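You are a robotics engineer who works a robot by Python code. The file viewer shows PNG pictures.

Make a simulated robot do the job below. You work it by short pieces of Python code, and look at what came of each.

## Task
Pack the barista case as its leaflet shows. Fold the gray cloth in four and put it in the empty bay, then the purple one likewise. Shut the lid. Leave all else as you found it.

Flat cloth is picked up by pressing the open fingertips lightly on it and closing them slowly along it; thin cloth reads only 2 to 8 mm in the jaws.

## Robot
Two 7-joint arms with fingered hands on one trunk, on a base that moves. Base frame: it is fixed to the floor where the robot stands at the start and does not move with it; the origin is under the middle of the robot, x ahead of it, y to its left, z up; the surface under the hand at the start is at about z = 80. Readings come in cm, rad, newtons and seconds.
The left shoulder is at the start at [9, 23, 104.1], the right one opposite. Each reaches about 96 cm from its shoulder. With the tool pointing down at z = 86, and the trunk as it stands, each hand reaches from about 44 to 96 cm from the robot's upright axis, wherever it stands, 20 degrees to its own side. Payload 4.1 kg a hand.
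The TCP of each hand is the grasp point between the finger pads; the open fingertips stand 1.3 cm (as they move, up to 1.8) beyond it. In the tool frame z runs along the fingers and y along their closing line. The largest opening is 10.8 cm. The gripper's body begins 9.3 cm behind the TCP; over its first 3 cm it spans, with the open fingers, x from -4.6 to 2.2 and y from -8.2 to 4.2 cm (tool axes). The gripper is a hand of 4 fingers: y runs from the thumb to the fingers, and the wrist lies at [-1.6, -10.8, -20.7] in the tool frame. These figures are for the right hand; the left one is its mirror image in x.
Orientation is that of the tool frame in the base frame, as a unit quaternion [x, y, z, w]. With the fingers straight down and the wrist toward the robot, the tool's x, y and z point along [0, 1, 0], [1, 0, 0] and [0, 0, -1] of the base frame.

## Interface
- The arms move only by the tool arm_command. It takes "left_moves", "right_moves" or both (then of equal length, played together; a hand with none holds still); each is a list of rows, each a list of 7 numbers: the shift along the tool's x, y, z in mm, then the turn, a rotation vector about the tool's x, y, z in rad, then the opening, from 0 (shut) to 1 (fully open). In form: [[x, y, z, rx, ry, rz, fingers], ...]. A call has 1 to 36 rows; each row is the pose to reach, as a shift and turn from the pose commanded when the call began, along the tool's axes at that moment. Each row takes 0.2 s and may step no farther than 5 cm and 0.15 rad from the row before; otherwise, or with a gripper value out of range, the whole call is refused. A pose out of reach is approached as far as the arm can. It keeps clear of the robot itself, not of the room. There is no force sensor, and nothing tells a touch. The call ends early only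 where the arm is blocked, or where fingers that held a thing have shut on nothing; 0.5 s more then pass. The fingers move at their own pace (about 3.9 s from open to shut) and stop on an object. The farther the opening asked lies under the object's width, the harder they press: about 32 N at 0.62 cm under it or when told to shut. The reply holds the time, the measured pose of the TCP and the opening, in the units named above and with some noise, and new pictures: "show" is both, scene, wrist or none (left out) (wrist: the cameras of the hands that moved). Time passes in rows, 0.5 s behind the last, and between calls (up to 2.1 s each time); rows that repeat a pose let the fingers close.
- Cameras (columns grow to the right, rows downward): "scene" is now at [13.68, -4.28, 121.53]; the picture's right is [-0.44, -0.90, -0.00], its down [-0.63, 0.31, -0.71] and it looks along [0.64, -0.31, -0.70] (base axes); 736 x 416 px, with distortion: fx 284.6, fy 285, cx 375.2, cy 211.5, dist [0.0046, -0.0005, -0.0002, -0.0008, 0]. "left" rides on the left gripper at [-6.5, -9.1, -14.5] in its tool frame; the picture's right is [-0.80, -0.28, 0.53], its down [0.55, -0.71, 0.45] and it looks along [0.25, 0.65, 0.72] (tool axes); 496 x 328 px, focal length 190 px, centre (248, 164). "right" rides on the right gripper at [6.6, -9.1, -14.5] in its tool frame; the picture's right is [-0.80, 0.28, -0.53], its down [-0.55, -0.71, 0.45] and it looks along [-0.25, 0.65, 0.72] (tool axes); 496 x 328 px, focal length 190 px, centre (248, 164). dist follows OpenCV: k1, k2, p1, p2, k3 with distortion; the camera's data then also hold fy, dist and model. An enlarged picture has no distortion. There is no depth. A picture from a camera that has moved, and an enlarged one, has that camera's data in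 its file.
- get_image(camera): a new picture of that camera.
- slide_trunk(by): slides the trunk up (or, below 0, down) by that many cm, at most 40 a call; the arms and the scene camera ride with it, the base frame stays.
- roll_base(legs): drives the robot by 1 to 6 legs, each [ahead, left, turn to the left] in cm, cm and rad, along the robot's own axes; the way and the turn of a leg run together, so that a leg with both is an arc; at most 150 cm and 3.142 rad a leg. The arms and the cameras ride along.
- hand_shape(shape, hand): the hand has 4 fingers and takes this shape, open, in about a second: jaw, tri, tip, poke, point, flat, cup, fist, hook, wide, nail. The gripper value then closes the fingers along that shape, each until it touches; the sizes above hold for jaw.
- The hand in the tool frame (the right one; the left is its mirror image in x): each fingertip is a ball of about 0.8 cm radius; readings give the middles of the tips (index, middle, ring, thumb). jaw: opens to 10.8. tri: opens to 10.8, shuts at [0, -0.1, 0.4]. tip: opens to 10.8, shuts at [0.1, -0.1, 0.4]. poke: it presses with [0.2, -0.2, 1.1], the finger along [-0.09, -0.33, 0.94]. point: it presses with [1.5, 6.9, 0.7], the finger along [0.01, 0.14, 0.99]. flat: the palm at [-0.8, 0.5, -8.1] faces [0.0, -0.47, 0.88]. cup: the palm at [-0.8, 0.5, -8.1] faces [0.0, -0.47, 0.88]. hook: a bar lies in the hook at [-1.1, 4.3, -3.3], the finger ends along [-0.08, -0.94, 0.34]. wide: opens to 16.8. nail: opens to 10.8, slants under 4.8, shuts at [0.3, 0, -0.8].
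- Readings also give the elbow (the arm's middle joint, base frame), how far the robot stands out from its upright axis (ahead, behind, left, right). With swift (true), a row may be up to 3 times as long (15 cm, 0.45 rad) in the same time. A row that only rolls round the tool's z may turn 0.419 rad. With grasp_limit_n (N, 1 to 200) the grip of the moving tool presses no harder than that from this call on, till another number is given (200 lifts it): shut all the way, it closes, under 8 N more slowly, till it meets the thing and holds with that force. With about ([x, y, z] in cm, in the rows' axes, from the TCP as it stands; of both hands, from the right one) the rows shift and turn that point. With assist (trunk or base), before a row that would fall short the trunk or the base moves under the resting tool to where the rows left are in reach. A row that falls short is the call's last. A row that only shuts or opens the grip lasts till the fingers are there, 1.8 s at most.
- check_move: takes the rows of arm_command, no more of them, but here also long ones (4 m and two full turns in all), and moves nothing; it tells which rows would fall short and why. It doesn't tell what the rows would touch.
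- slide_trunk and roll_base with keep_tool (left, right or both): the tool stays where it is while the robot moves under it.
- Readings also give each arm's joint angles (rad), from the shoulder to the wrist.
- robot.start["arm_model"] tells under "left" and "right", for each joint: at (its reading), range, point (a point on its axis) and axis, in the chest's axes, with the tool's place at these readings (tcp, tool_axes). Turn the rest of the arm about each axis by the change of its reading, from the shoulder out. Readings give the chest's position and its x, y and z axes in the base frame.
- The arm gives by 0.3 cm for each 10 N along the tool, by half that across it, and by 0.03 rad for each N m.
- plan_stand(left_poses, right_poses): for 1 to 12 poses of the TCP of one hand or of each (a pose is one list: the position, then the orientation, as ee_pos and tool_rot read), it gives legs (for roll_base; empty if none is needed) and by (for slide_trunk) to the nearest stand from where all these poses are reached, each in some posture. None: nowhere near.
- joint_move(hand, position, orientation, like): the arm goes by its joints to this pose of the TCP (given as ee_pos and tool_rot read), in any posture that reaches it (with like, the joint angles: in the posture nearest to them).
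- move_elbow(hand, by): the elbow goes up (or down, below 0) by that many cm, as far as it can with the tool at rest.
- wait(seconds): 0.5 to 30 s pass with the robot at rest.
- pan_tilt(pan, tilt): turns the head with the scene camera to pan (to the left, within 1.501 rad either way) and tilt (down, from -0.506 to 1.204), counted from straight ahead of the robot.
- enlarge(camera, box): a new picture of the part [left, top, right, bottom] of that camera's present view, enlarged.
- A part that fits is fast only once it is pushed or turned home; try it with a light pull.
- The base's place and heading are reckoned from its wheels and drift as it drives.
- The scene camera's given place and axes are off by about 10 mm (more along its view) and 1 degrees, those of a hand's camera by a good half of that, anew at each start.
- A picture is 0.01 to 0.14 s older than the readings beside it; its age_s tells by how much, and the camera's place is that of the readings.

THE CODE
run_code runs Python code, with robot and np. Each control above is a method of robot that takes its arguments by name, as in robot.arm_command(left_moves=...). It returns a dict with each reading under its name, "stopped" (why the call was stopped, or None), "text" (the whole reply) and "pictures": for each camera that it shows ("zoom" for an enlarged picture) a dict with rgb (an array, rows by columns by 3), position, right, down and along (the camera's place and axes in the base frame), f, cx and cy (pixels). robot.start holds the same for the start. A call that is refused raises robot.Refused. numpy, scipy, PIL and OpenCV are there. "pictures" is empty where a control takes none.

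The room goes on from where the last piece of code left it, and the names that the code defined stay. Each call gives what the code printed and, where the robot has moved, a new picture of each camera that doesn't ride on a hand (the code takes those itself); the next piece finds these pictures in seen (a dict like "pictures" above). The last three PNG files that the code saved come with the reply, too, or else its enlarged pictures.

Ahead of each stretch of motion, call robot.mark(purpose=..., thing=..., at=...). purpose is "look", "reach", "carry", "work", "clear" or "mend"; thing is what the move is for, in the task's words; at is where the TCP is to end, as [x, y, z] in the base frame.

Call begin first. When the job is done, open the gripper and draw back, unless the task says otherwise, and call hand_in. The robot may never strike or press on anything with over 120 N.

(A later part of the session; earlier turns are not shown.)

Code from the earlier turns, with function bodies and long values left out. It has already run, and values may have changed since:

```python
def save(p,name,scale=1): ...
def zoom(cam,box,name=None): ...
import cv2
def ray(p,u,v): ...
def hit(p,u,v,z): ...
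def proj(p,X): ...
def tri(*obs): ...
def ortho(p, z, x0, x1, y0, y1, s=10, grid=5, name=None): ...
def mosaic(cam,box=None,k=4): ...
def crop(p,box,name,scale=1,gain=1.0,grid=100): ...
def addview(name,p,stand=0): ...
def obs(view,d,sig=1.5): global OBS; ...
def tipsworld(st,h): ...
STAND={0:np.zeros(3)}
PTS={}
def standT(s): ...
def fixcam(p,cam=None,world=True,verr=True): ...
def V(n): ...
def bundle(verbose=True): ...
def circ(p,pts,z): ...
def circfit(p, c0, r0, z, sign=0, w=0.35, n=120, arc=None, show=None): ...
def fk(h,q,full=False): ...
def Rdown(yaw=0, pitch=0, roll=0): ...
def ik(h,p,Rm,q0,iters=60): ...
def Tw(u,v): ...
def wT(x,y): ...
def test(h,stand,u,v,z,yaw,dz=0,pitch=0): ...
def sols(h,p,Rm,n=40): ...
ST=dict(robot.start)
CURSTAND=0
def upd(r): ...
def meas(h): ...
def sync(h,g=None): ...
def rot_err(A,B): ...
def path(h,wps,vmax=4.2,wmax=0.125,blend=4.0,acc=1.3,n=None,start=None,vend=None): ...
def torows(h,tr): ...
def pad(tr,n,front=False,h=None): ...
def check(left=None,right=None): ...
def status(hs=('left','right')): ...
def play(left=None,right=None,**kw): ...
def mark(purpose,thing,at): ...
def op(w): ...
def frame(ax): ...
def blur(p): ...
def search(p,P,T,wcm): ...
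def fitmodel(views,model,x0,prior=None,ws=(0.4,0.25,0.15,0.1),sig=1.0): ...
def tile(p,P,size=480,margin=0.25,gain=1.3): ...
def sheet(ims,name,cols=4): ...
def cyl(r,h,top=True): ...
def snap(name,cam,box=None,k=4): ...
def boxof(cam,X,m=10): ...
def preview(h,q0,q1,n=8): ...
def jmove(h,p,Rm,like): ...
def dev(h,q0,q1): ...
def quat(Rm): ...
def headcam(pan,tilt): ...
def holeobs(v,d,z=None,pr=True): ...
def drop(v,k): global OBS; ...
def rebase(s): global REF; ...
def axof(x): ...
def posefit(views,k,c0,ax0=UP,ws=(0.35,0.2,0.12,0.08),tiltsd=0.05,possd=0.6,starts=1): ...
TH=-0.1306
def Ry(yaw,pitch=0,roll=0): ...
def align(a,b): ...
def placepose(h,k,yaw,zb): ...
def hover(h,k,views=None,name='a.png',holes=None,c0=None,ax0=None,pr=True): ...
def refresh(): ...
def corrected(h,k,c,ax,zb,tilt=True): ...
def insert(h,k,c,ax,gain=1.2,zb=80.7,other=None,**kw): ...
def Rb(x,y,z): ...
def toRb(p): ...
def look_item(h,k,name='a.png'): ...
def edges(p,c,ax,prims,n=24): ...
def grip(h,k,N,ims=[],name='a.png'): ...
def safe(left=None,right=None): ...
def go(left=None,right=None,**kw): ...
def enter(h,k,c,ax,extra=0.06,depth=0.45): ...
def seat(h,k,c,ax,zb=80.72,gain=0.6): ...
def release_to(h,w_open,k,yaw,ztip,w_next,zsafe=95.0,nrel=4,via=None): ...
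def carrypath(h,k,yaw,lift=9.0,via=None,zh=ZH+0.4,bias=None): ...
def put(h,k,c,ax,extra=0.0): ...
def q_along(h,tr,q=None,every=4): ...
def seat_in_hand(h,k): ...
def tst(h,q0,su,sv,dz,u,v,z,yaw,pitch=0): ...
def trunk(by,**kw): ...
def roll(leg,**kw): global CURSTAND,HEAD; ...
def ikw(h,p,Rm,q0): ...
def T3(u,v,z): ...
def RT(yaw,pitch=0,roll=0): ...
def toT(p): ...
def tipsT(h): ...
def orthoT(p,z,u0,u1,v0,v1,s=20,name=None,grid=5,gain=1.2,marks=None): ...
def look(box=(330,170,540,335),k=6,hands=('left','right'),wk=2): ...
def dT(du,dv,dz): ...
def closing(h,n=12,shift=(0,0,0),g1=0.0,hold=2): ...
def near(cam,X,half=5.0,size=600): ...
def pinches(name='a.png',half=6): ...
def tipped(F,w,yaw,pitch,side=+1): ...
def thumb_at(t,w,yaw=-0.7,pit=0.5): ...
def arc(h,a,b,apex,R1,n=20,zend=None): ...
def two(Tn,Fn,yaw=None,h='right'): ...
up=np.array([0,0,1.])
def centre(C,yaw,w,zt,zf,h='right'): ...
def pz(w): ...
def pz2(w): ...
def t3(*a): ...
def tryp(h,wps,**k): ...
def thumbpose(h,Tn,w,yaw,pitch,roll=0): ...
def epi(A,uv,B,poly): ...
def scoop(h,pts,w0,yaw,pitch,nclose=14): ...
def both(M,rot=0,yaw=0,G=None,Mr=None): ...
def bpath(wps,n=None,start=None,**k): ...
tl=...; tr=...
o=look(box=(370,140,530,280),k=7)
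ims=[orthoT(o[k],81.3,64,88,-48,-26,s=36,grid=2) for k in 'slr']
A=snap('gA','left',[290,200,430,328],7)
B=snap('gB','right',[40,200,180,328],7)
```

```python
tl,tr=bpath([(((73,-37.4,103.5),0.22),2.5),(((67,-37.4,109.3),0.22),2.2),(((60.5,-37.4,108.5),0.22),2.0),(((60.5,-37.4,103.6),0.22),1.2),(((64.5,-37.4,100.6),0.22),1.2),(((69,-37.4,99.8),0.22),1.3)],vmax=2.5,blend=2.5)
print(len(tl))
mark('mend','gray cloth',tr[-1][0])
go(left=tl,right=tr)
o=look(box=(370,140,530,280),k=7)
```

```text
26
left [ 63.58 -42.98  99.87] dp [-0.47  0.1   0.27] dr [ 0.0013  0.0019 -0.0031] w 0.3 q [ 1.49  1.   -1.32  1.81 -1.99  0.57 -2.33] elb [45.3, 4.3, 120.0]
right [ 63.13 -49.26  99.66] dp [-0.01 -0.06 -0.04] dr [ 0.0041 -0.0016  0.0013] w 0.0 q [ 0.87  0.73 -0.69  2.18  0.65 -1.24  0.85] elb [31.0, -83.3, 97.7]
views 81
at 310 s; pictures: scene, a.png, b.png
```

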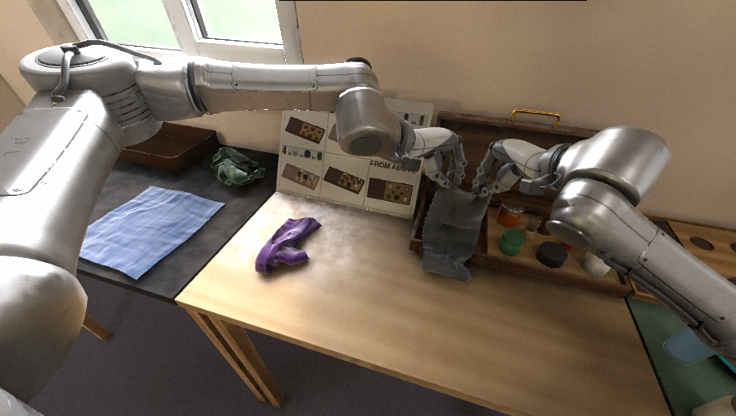

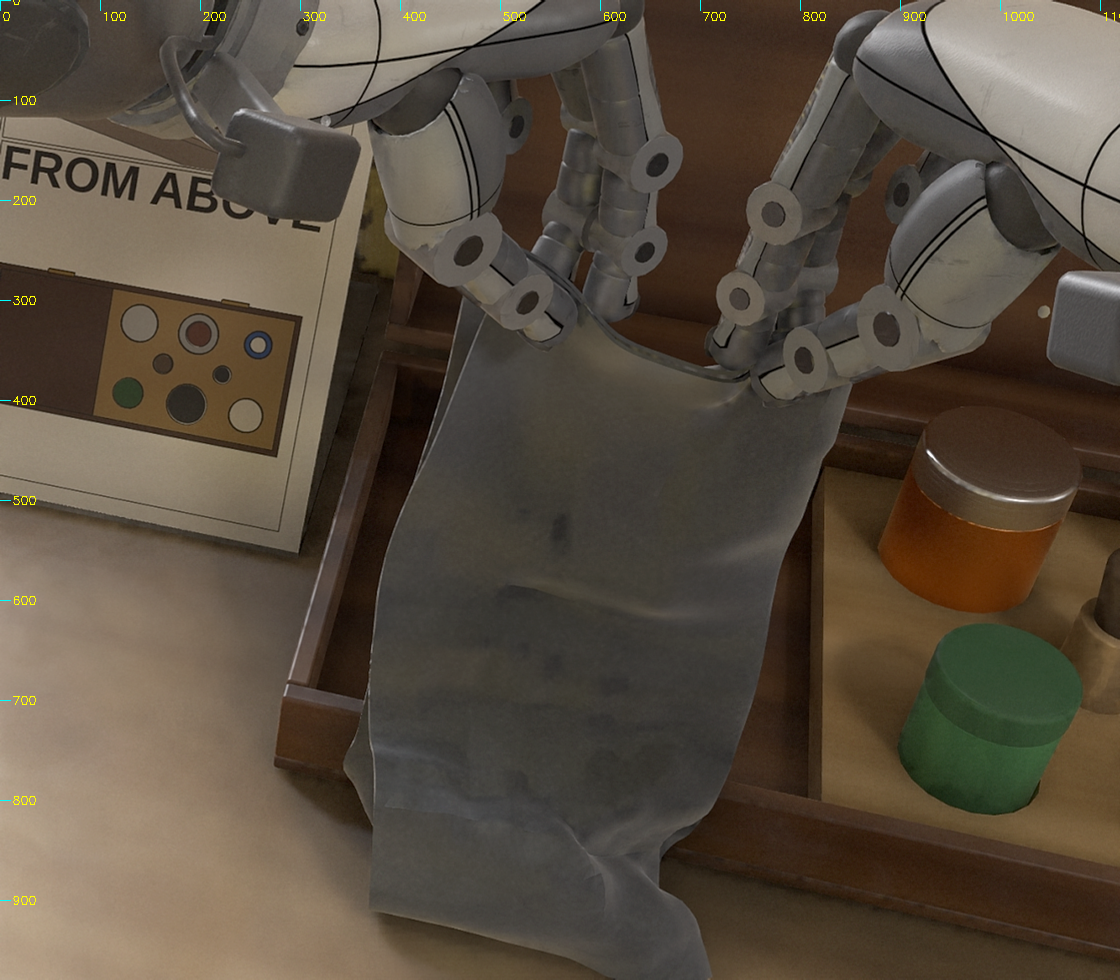

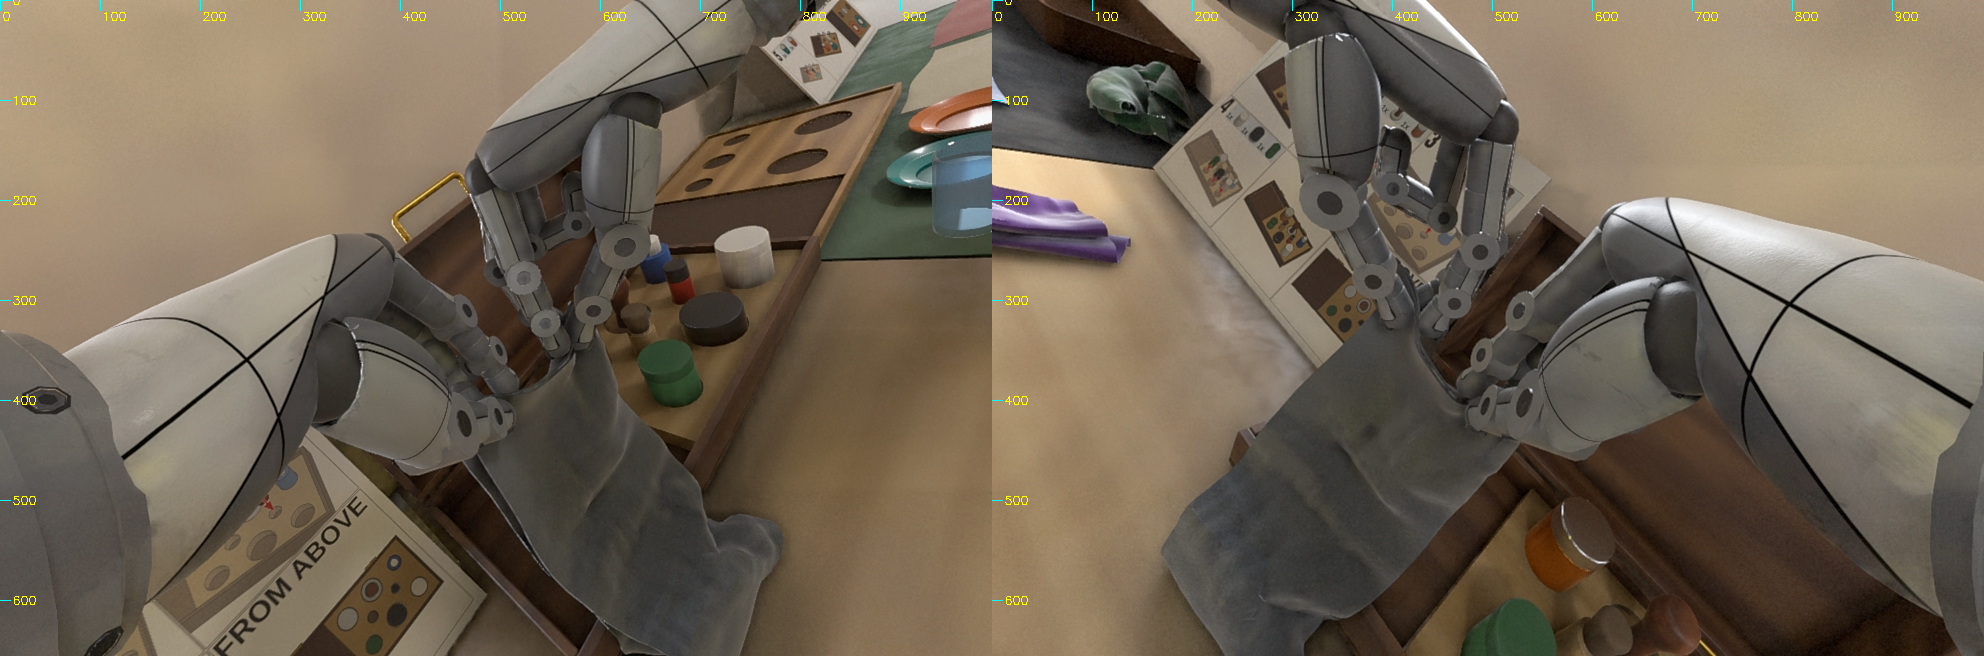

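```python
S=snap('gS','scene',[410,235,485,295],14); crop(S,[0,0,S['rgb'].shape[1],S['rgb'].shape[0]],'c.png',gain=1.6)
A=snap('gA','left',[260,200,400,328],7); B=snap('gB','right',[60,200,200,328],7)
sheet([crop(A,[0,0,980,896],None,gain=1.7),crop(B,[0,0,980,896],None,gain=1.7)],'a.png',2)
```

```text
at 310 s; pictures: c.png, a.png
```

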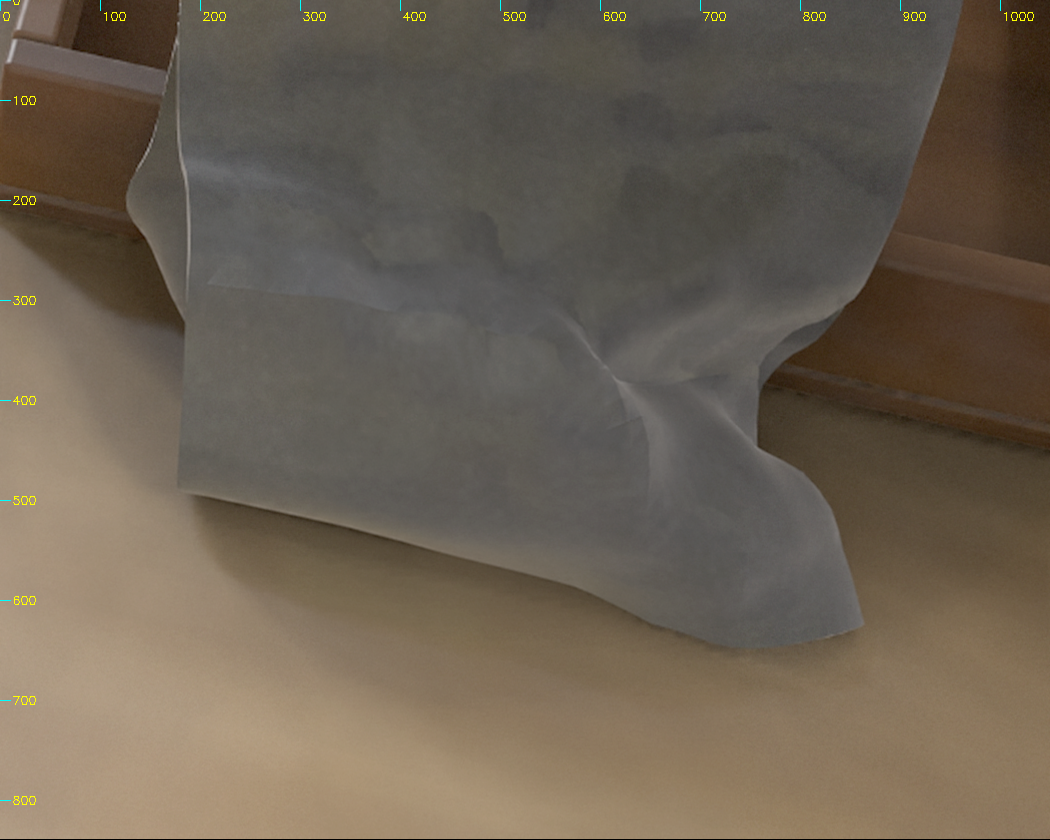

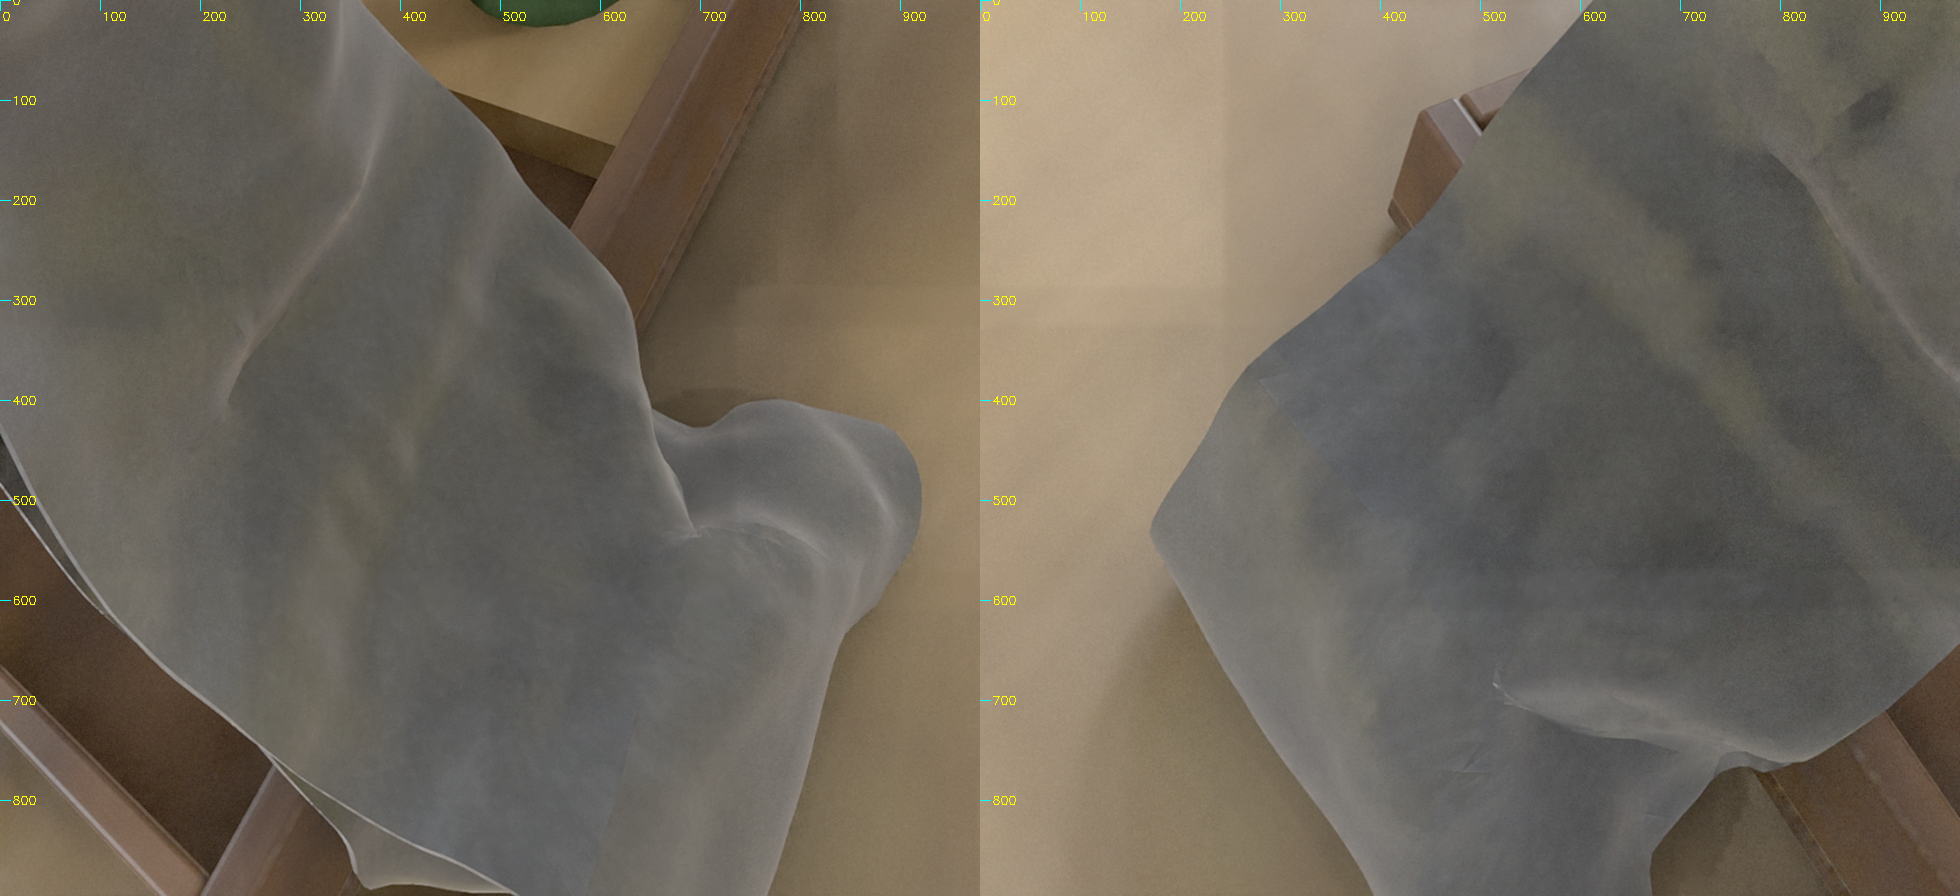

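```python
tl,tr=bpath([(((74,-37.4,98.0),0.2),0.9),(((80.6,-37.4,97.0),0.15),0.9)],vmax=1.0,blend=2.5)
mark('work','gray cloth',tr[-1][0])
go(left=tl,right=tr)
o=look(box=(370,140,530,280),k=7)
```

```text
left [ 75.19 -44.5   97.07] dp [-0.36  0.09  0.27] dr [-0.0005  0.0007 -0.0025] w 0.3 q [ 1.45  0.84 -1.4   1.37 -1.65  0.36 -2.86] elb [47.7, -0.5, 116.4]
right [ 74.6  -50.75  96.8 ] dp [-0.04 -0.03 -0.1 ] dr [ 0.0013 -0.0018 -0.0028] w 0.0 q [ 0.93  0.64 -0.72  1.79  0.64 -0.98  0.65] elb [33.7, -79.9, 97.8]
views 82
at 314 s; pictures: scene, a.png, b.png
```

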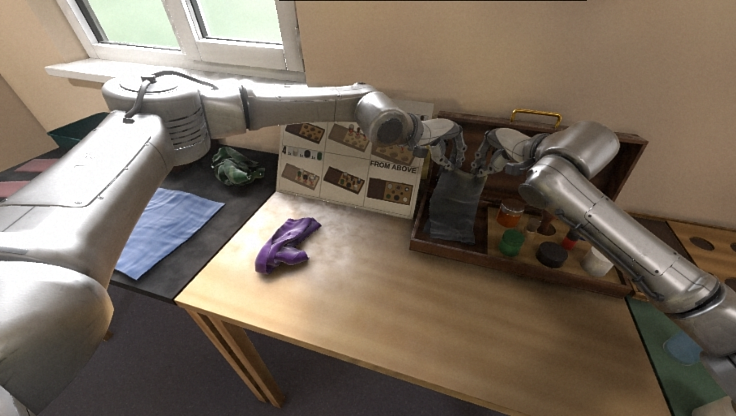

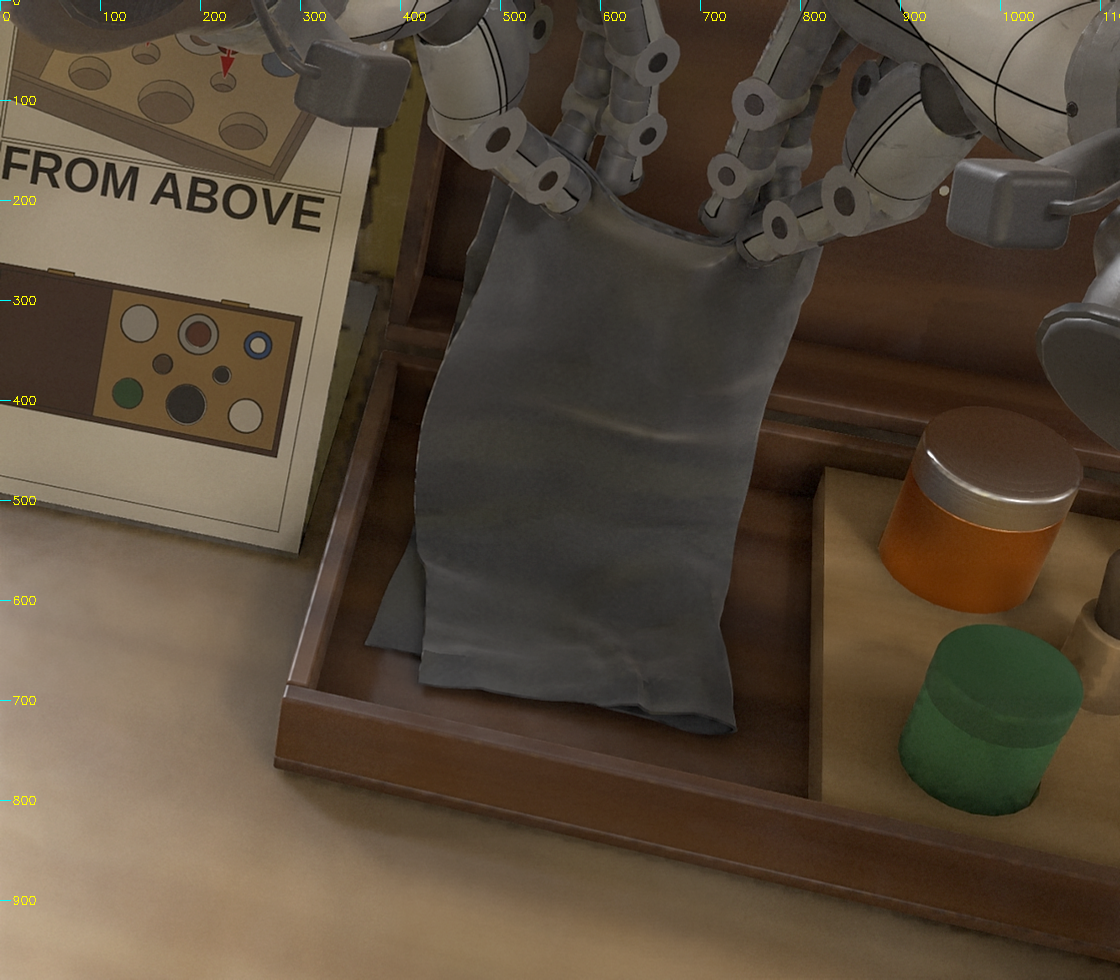

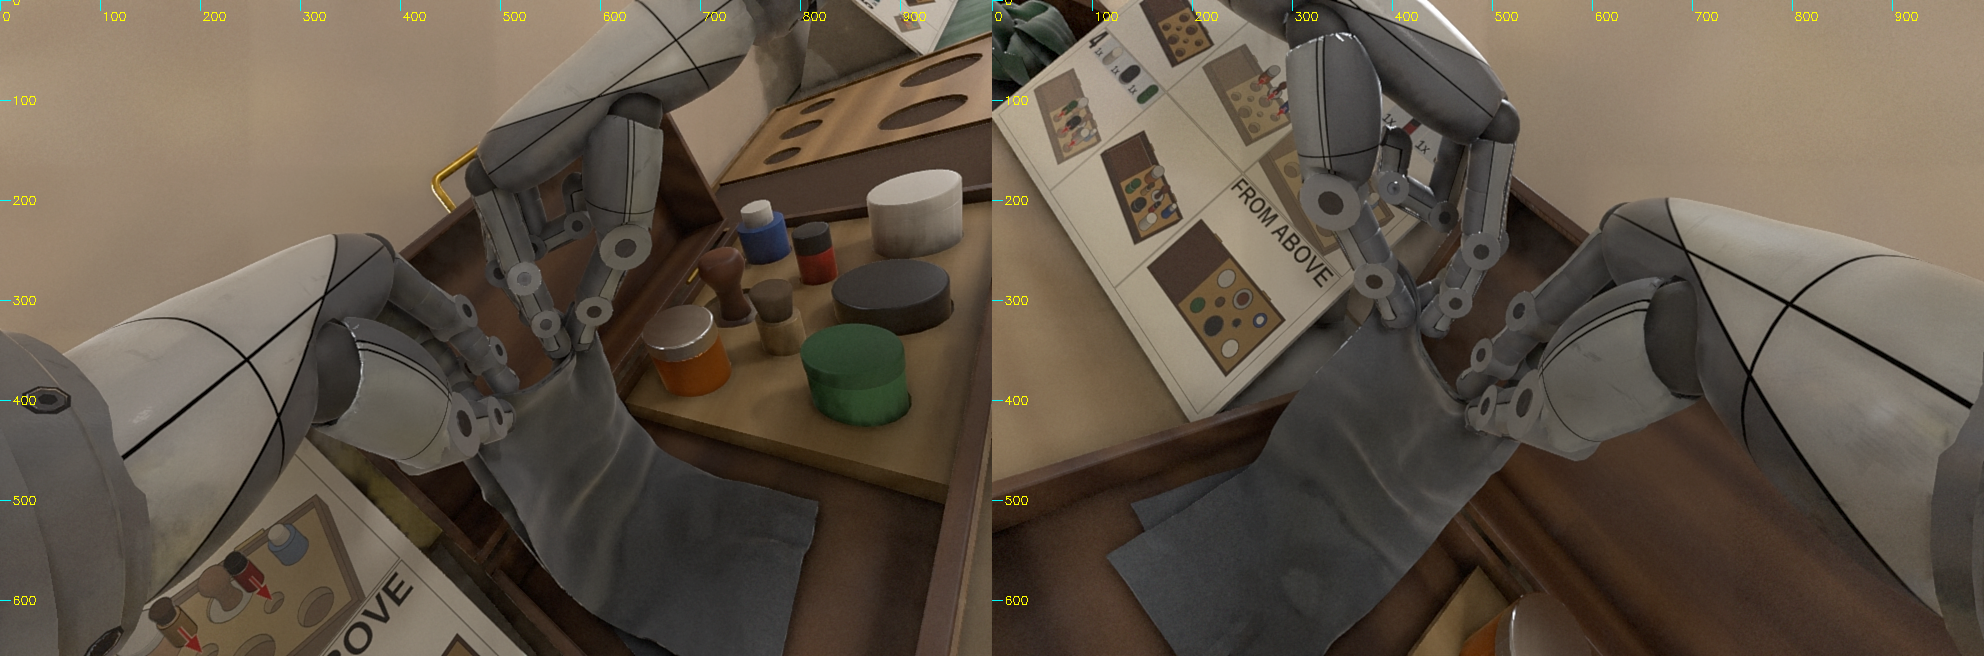

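```python
print(t3((o['s'],419,683),(o['r'],115,557)),t3((o['s'],365,644),(o['r'],139,504)),t3((o['s'],736,731),(o['l'],818,503)))
tl,tr=bpath([(((81.3,-37.3,93.3),0.13),1.0),(((80.0,-37.2,90.3),0.15),1.0),(((75.8,-37.1,86.4),0.22),1.0),(((73.6,-37.1,84.4),0.25),0.8)],vmax=1.0,blend=1.5)
mark('work','gray cloth',tr[-1][0])
go(left=tl,right=tr)
o=look(box=(370,140,530,280),k=7)
```

```text
(array([ 70.98, -32.68,  81.09]), [0.04, 0.04]) (array([ 72.63, -30.48,  80.84]), [0.02, 0.02]) (array([ 71.77, -43.58,  81.28]), [0.02, 0.02])
left [ 68.28 -43.26  84.51] dp [-0.37  0.12  0.31] dr [ 0.0077  0.0008 -0.0029] w 0.3 q [ 1.25  0.84 -1.36  1.54 -2.06  0.38 -2.51] elb [46.6, 1.5, 109.8]
right [ 67.7  -49.54  84.22] dp [-0.03 -0.03 -0.08] dr [-0.002  -0.0018 -0.0038] w 0.0 q [ 0.69  0.61 -0.79  1.89  0.48 -0.95  0.71] elb [27.8, -80.3, 90.4]
views 83
at 318 s; pictures: scene, a.png, b.png
```

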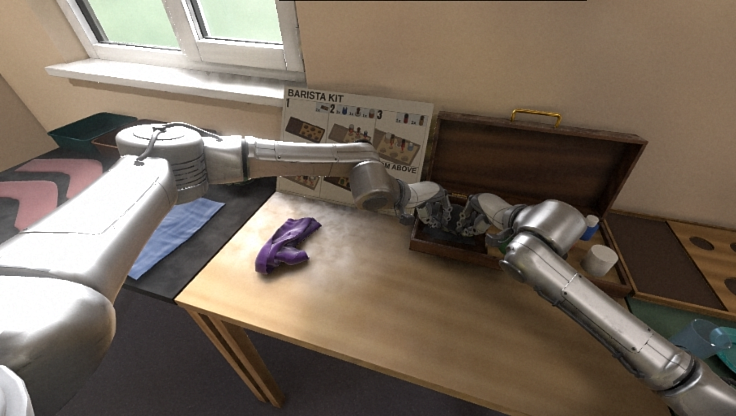

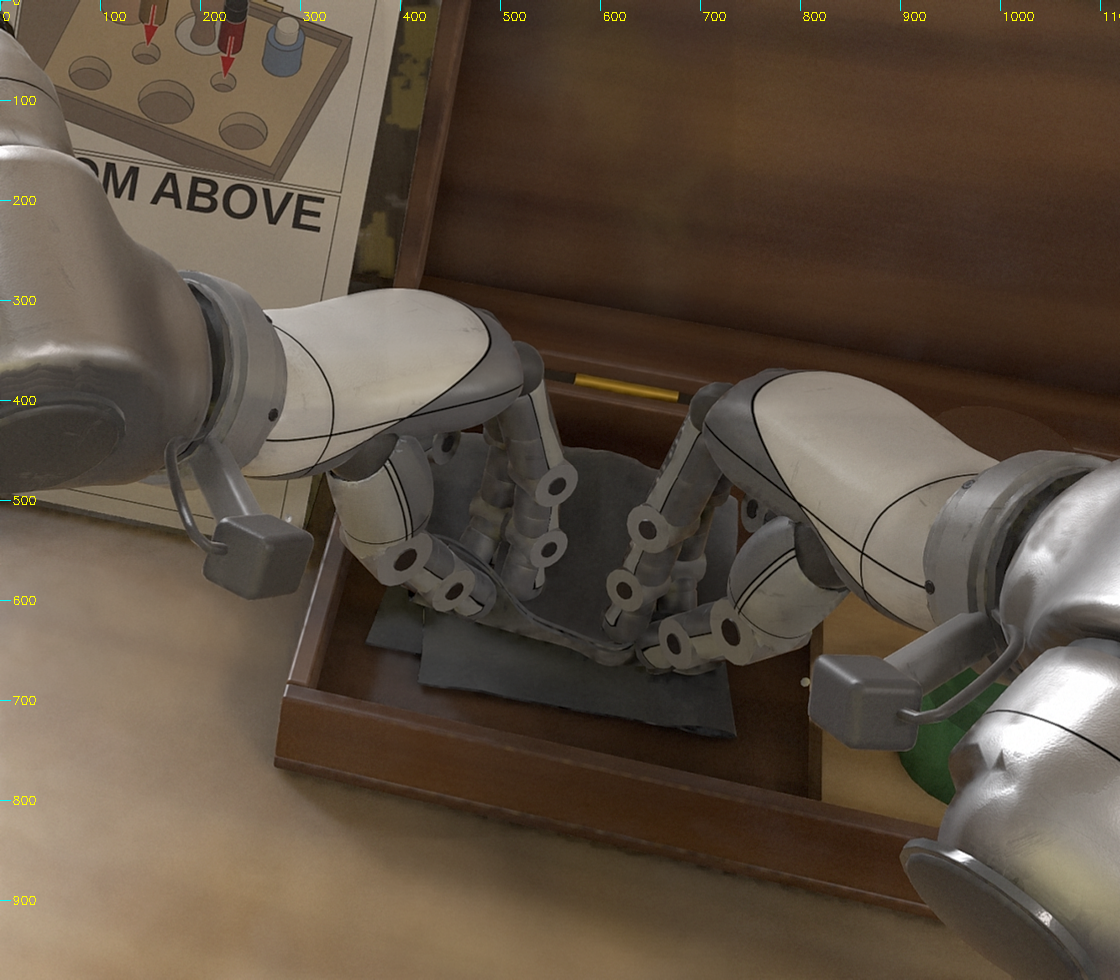

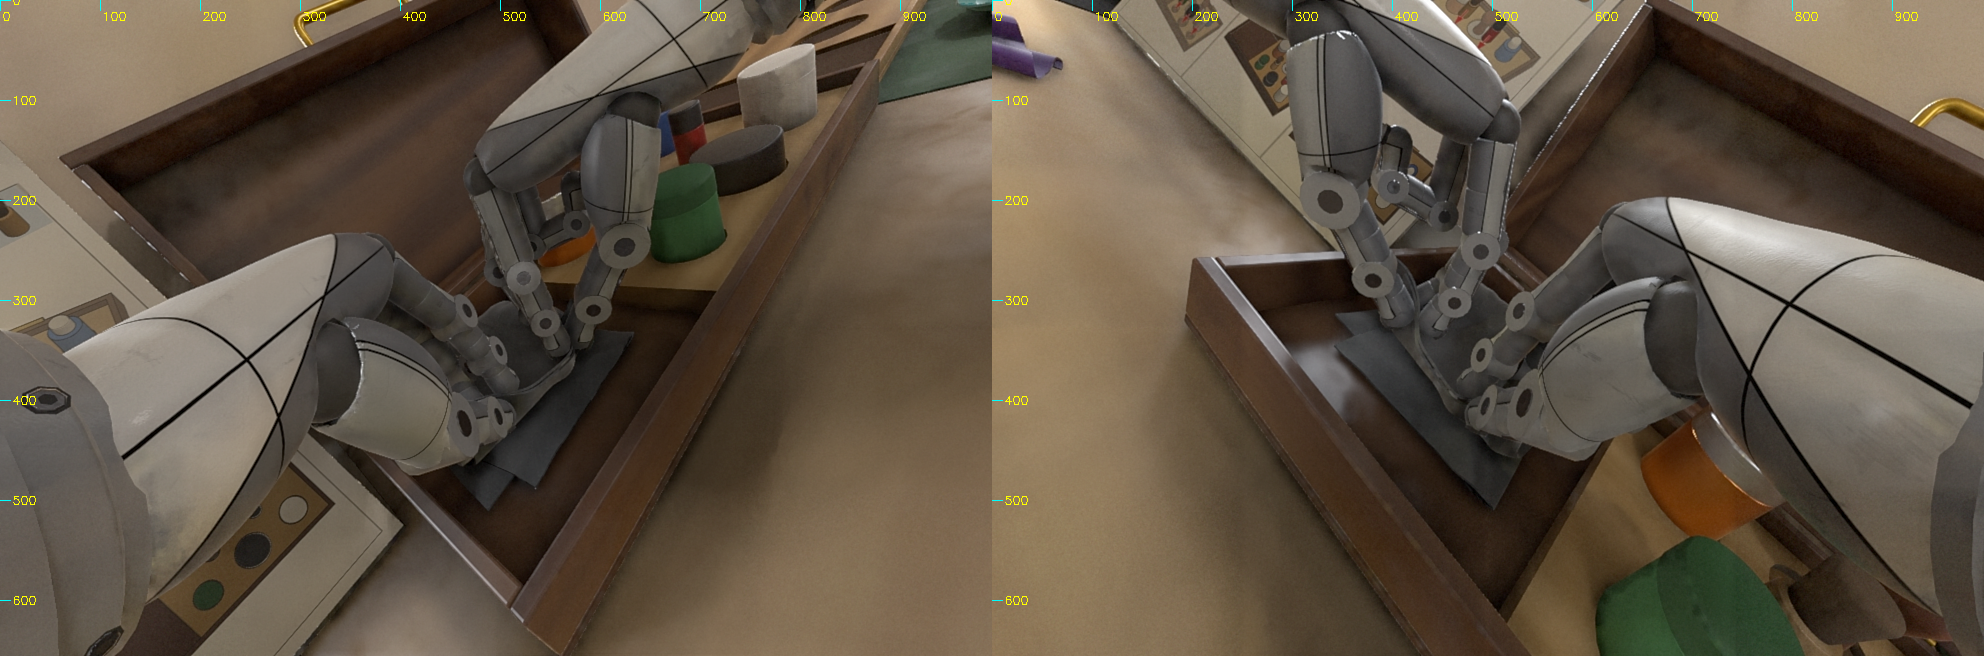

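```python
tl,tr=bpath([(((72.4,-37.2,83.0),0.25),0.7)],vmax=0.7)
def release(h,e,w=2.4,back=1.9,rise=9,out=3):
    p,Rm,g=e; hd=Rm[:,1].copy(); hd[2]=0; hd/=np.linalg.norm(hd); sx=1 if h=='left' else -1
    t=[(p+Rm[:,1]*(x/2),Rm,op(x)) for x in np.linspace(0.6,w,4)]
    q=t[-1][0]
    t+=path(h,[(q-hd*back+up*0.5,None,None,0.6),(q-hd*(back+0.8)+up*3.5,None,None,1.3),(q-hd*(back+2)+up*rise+dT(0,sx*out,0),None,op(w+1),2.2)],start=t[-1],blend=0.8)
    return t
tl2=release('left',tl[-1]); tr2=release('right',tr[-1],out=1)
mark('work','gray cloth',tr[-1][0])
safe(tl+tl2,tr+tr2)
play(left=tl,right=tr)
mark('clear','gray cloth',tr2[-1][0])
play(left=tl2,right=tr2)
o=look(box=(370,140,530,280),k=7)
```

```text
left [ 67.05 -43.2   83.08] dp [-0.4   0.12  0.28] dr [ 0.0077  0.0008 -0.0029] w 0.3 q [ 1.2   0.83 -1.32  1.58 -2.15  0.41 -2.46] elb [46.2, 2.0, 108.2]
right [ 66.55 -49.47  82.88] dp [ 0.02 -0.02 -0.02] dr [-0.002  -0.0018 -0.0038] w 0.0 q [ 0.65  0.61 -0.79  1.91  0.44 -0.94  0.72] elb [26.7, -80.4, 89.4]
left [ 65.45 -38.35  92.58] dp [-0.37  0.1   0.36] dr [ 0.0077  0.0008 -0.0029] w 3.37 q [ 1.32  1.04 -1.33  1.74 -1.93  0.45 -2.53] elb [44.0, 7.2, 115.1]
right [ 63.83 -51.41  92.2 ] dp [ 0.02  0.01 -0.09] dr [-0.002  -0.0018 -0.0038] w 3.4 q [ 0.73  0.72 -0.7   2.11  0.58 -1.12  0.77] elb [27.6, -83.8, 93.8]
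views 84
at 323 s; pictures: scene, a.png, b.png
```

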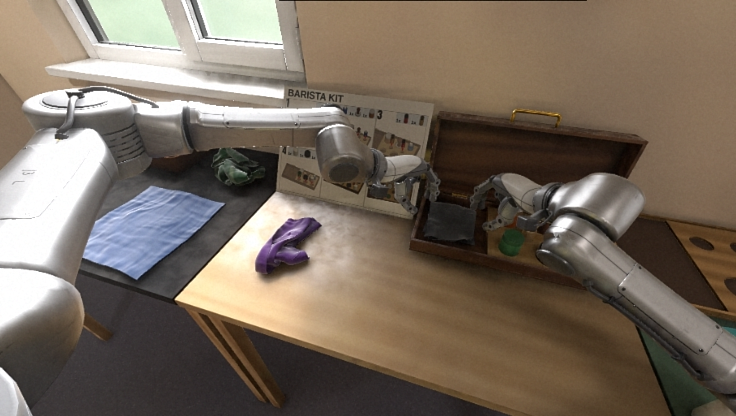

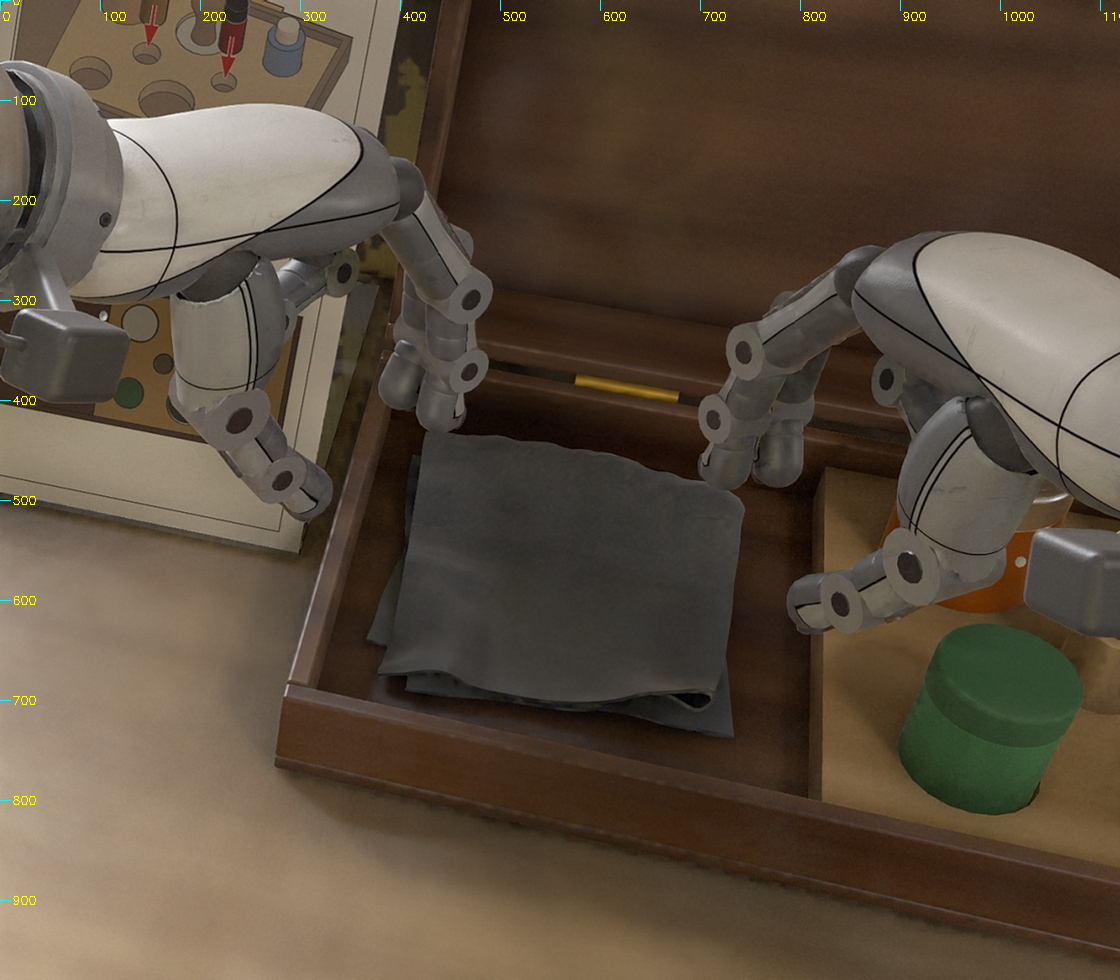

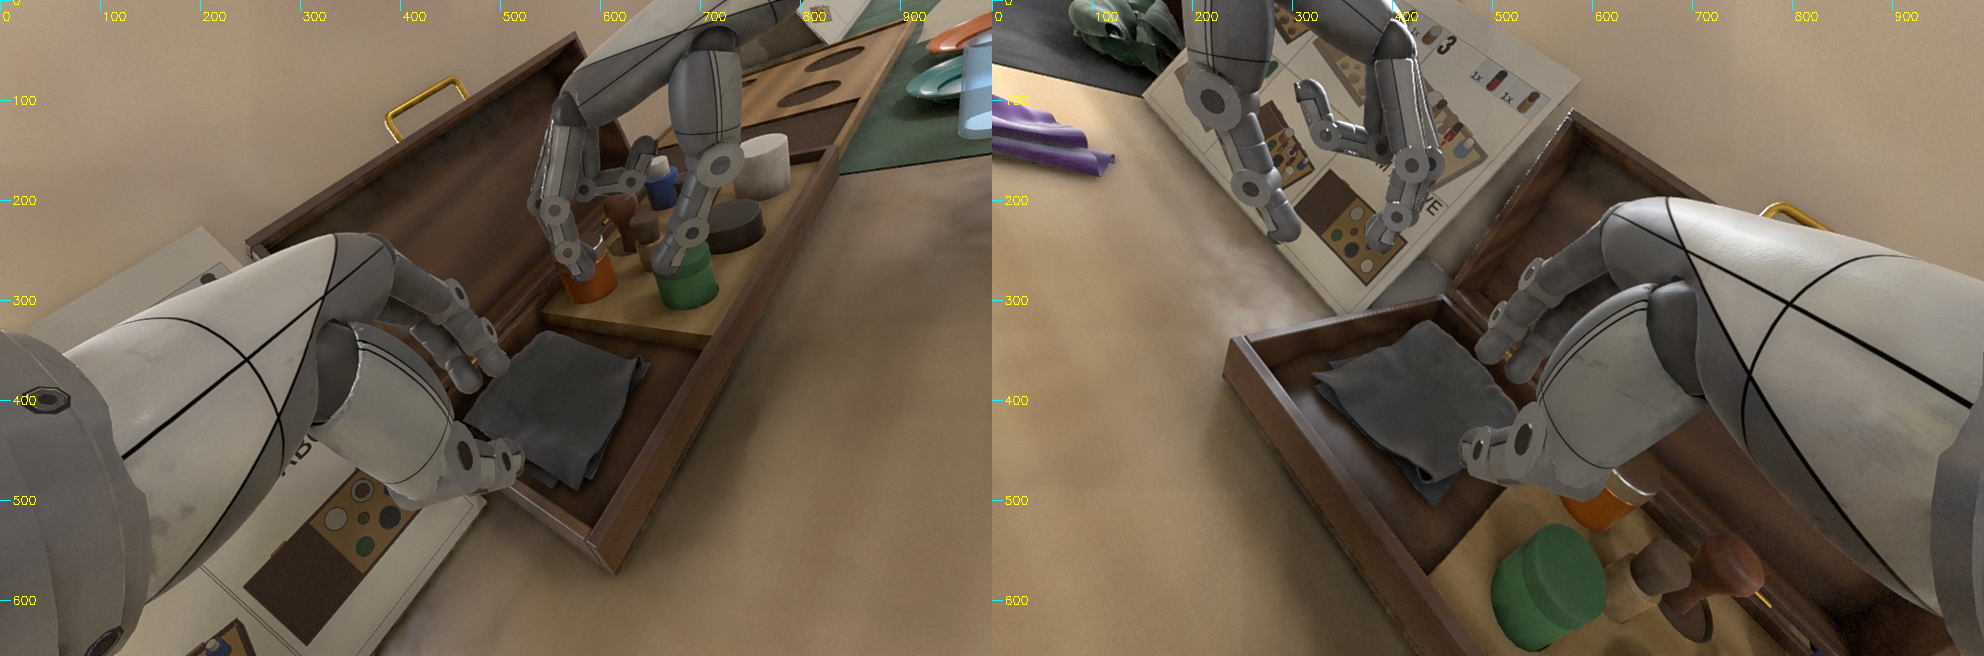

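```python
S=snap('pS','scene',[245,205,335,290],12); crop(S,[0,0,S['rgb'].shape[1],S['rgb'].shape[0]],'a.png',gain=1.2)
L=V('L71'); Rr_=V('R71')
ims=[cv2.resize(crop(L,[500,300,740,560],None,gain=1.1),(900,975),interpolation=cv2.INTER_CUBIC)]
def up4(p,box,k=4):
    im=p['rgb'][box[1]:box[3],box[0]:box[2]]; return cv2.resize(im,None,fx=k,fy=k,interpolation=cv2.INTER_CUBIC)
sheet([up4(V('L71'),[490,310,730,550]),up4(V('R69'),[400,30,640,270]),up4(V('R78'),[50,240,290,480]),up4(V('R71'),[320,140,560,380])],'b.png',2)
sheet([orthoT(V('L71'),81.5,44,72,-12,12,s=32,grid=2),orthoT(S,81.5,44,72,-12,12,s=32,grid=2)],'c.png',2)
```

```text
at 323 s; pictures: a.png, b.png, c.png
```

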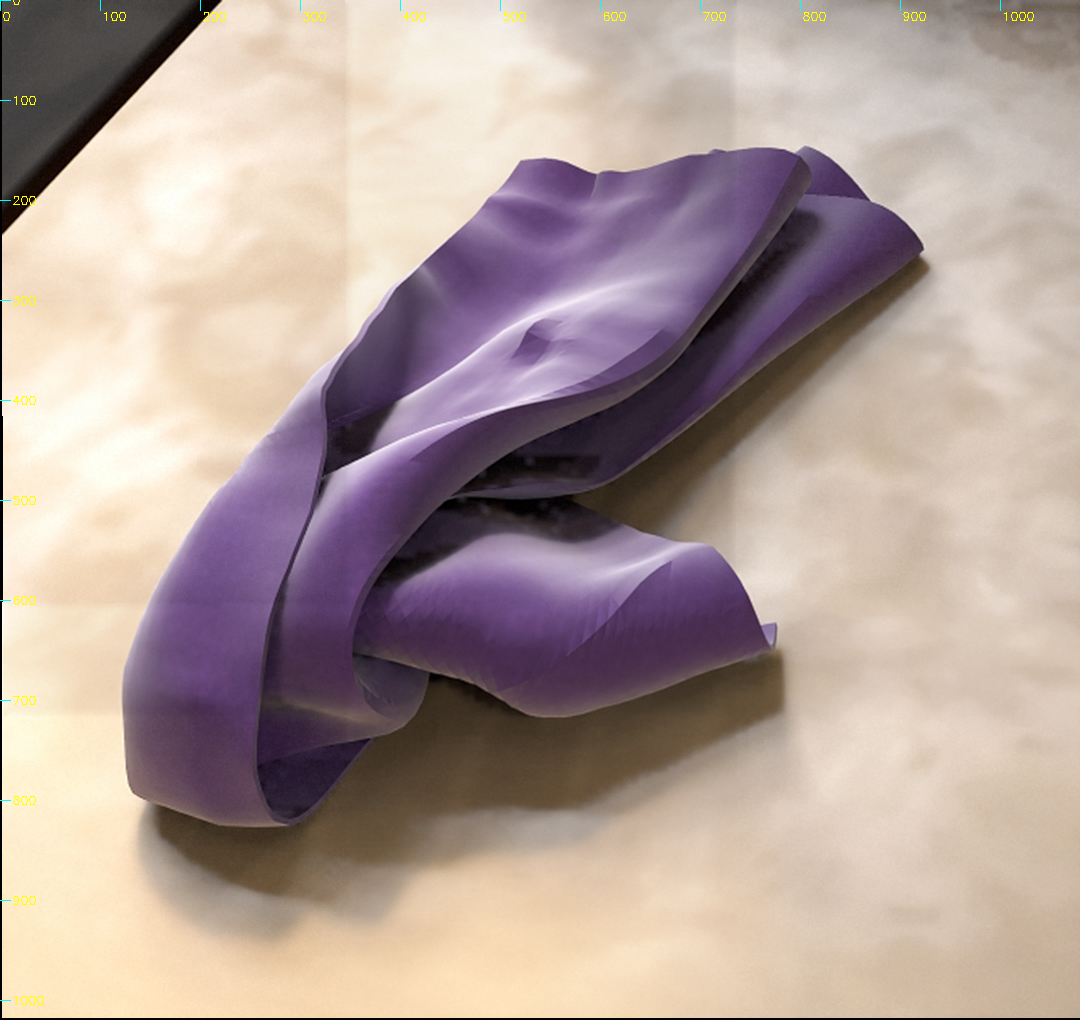

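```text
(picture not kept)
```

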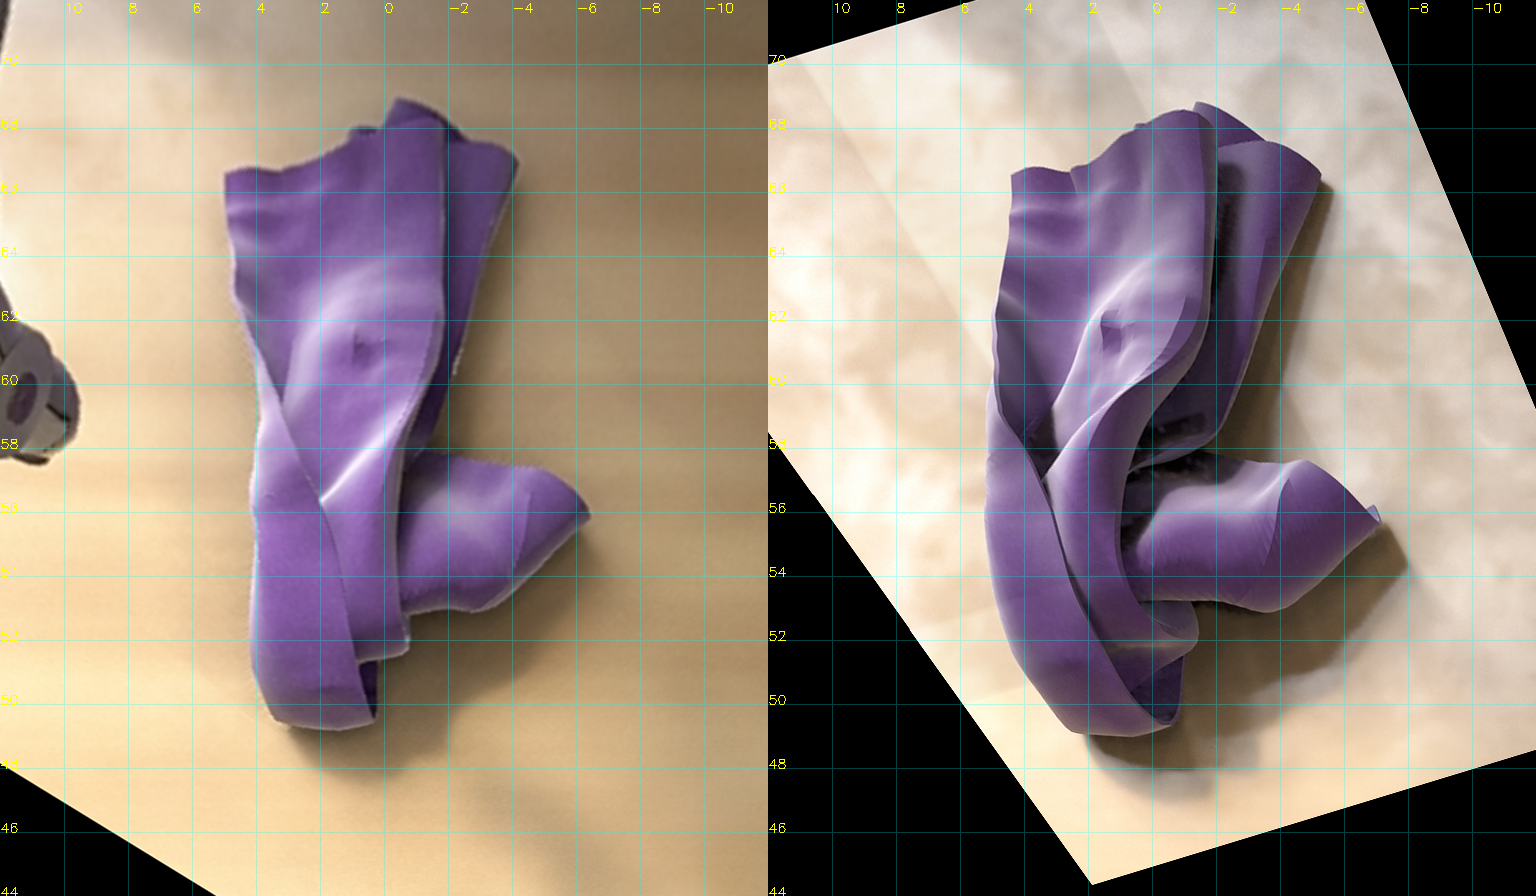

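```python
L=V('L71'); R7=V('R78'); R1=V('R71')
fL=lambda x,y:(490+x/4,310+y/4); fR=lambda x,y:(50+x/4,240+(y-960)/4); f1=lambda x,y:(320+(x-960)/4,140+(y-960)/4)
print('P',t3((L,*fL(110,322)),(R7,*fR(812,1248)),(R1,*f1(1728,1450))), toT(hit(S,521,161,80.5)).round(2))
polyR=[fR(*p) for p in [(812,1248),(760,1252),(700,1250),(640,1247),(560,1250),(480,1252),(450,1266),(420,1298),(330,1325)]]
for p in [(110,322),(150,362),(185,392),(210,418),(260,442),(310,462),(360,487),(440,525)]:
    print(p,epi(L,fL(*p),R7,polyR))
print('tongue',t3((L,*fL(842,243)),(R7,*fR(595,1612))))
```

```text
P (array([66.82,  5.05, 80.81]), [0.1, 0.08, 0.09]) [67.43  5.13 80.5 ]
(110, 322) (0.06, array([66.94,  5.08, 80.7 ]))
(150, 362) (0.0, array([65.23,  4.95, 80.96]))
(185, 392) (0.0, array([63.64,  4.69, 81.56]))
(210, 418) (0.0, array([62.51,  4.59, 81.95]))
(260, 442) (0.01, array([60.75,  3.99, 82.89]))
(310, 462) (0.01, array([59.34,  3.42, 83.6 ]))
(360, 487) (0.01, array([57.97,  2.96, 84.23]))
(440, 525) (0.0, array([56.2 ,  2.33, 84.78]))
tongue (array([56.  , -6.58, 80.86]), [0.01, 0.01])
at 323 s; pictures: none, as the robot has not moved
```

```python
bu,bv=wT(*ST['robot x, y, heading'][:2])
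def ikb(h,p,Rm,base,q0):
    return ikw(h,np.array(p)-dT(base[0]-bu,base[1]-bv,0),Rm,np.array(q0))
qB=[1.58,0.62,-1.77,1.64,1.61,-0.43,0.04]
for base in [(-8.6,-10),(-8.6,-5),(-8.6,-1),(-7,-4),(-5,-5)]:
    for pit in (-0.3,-0.15):
        q,e=ikb('right',T3(63.3,3.2,81.5),RT(1.65,pit),base,qB); print(base,pit,q.round(2),round(e,1))
print(RT(0,0,0.5).round(2),TH)
for rl in (0.8,1.2,1.5):
  for yw in (0,-0.4):
    q,e=ikb('left',T3(48,2,95),RT(yw,0,-rl),(-8.6,-3),[1.09,0.7,-0.44,1.79,-2.05,1.25,-2.74]); print(rl,yw,RT(yw,0,-rl)[:,2].round(2),q.round(2),round(e,1))
```

```text
(-8.6, -10) -0.3 [ 1.57 -0.1  -1.34  0.36  1.86 -1.24 -0.97] 0.0
(-8.6, -10) -0.15 [ 1.57  0.09 -1.5   0.66  2.11 -1.05 -0.94] 0.0
(-8.6, -5) -0.3 [ 1.62  0.17 -1.66  0.8   2.13 -1.05 -0.86] 0.0
(-8.6, -5) -0.15 [ 1.59  0.25 -1.62  0.88  2.21 -0.96 -0.93] 0.0
(-8.6, -1) -0.3 [ 1.63  0.28 -1.71  0.95  2.16 -1.   -0.85] 0.0
(-8.6, -1) -0.15 [ 1.6   0.35 -1.68  0.99  2.25 -0.92 -0.95] 0.0
(-7, -4) -0.3 [ 1.64  0.25 -1.71  0.99  2.13 -0.97 -0.78] 0.0
(-7, -4) -0.15 [ 1.61  0.33 -1.68  1.04  2.22 -0.88 -0.87] 0.0
(-5, -5) -0.3 [ 1.66  0.28 -1.72  1.11  2.09 -0.92 -0.68] 0.0
(-5, -5) -0.15 [ 1.63  0.35 -1.69  1.16  2.18 -0.83 -0.78] 0.0
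[[ 0.11  0.99  0.06]
 [ 0.87 -0.13  0.48]
 [ 0.48  0.   -0.88]] -0.1306
0.8 0 [-0.09 -0.71 -0.7 ] [ 0.58  0.65 -0.28  2.06 -2.2   1.26 -2.02] 0.0
0.8 -0.4 [-0.36 -0.62 -0.7 ] [ 0.65  0.66 -0.33  1.79 -1.77  1.2  -2.56] 0.0
1.2 0 [-0.12 -0.92 -0.36] [ 0.35  0.53 -0.18  1.97 -2.    0.93 -2.19] 0.0
1.2 -0.4 [-0.47 -0.8  -0.36] [ 0.49  0.54 -0.24  1.66 -1.5   1.09 -2.71] 0.0
1.5 0 [-0.13 -0.99 -0.07] [ 0.23  0.4  -0.16  1.87 -1.73  0.74 -2.45] 0.0
1.5 -0.4 [-0.5  -0.86 -0.07] [ 0.4   0.42 -0.2   1.58 -1.31  1.06 -2.81] 0.0
at 323 s; pictures: none, as the robot has not moved
```

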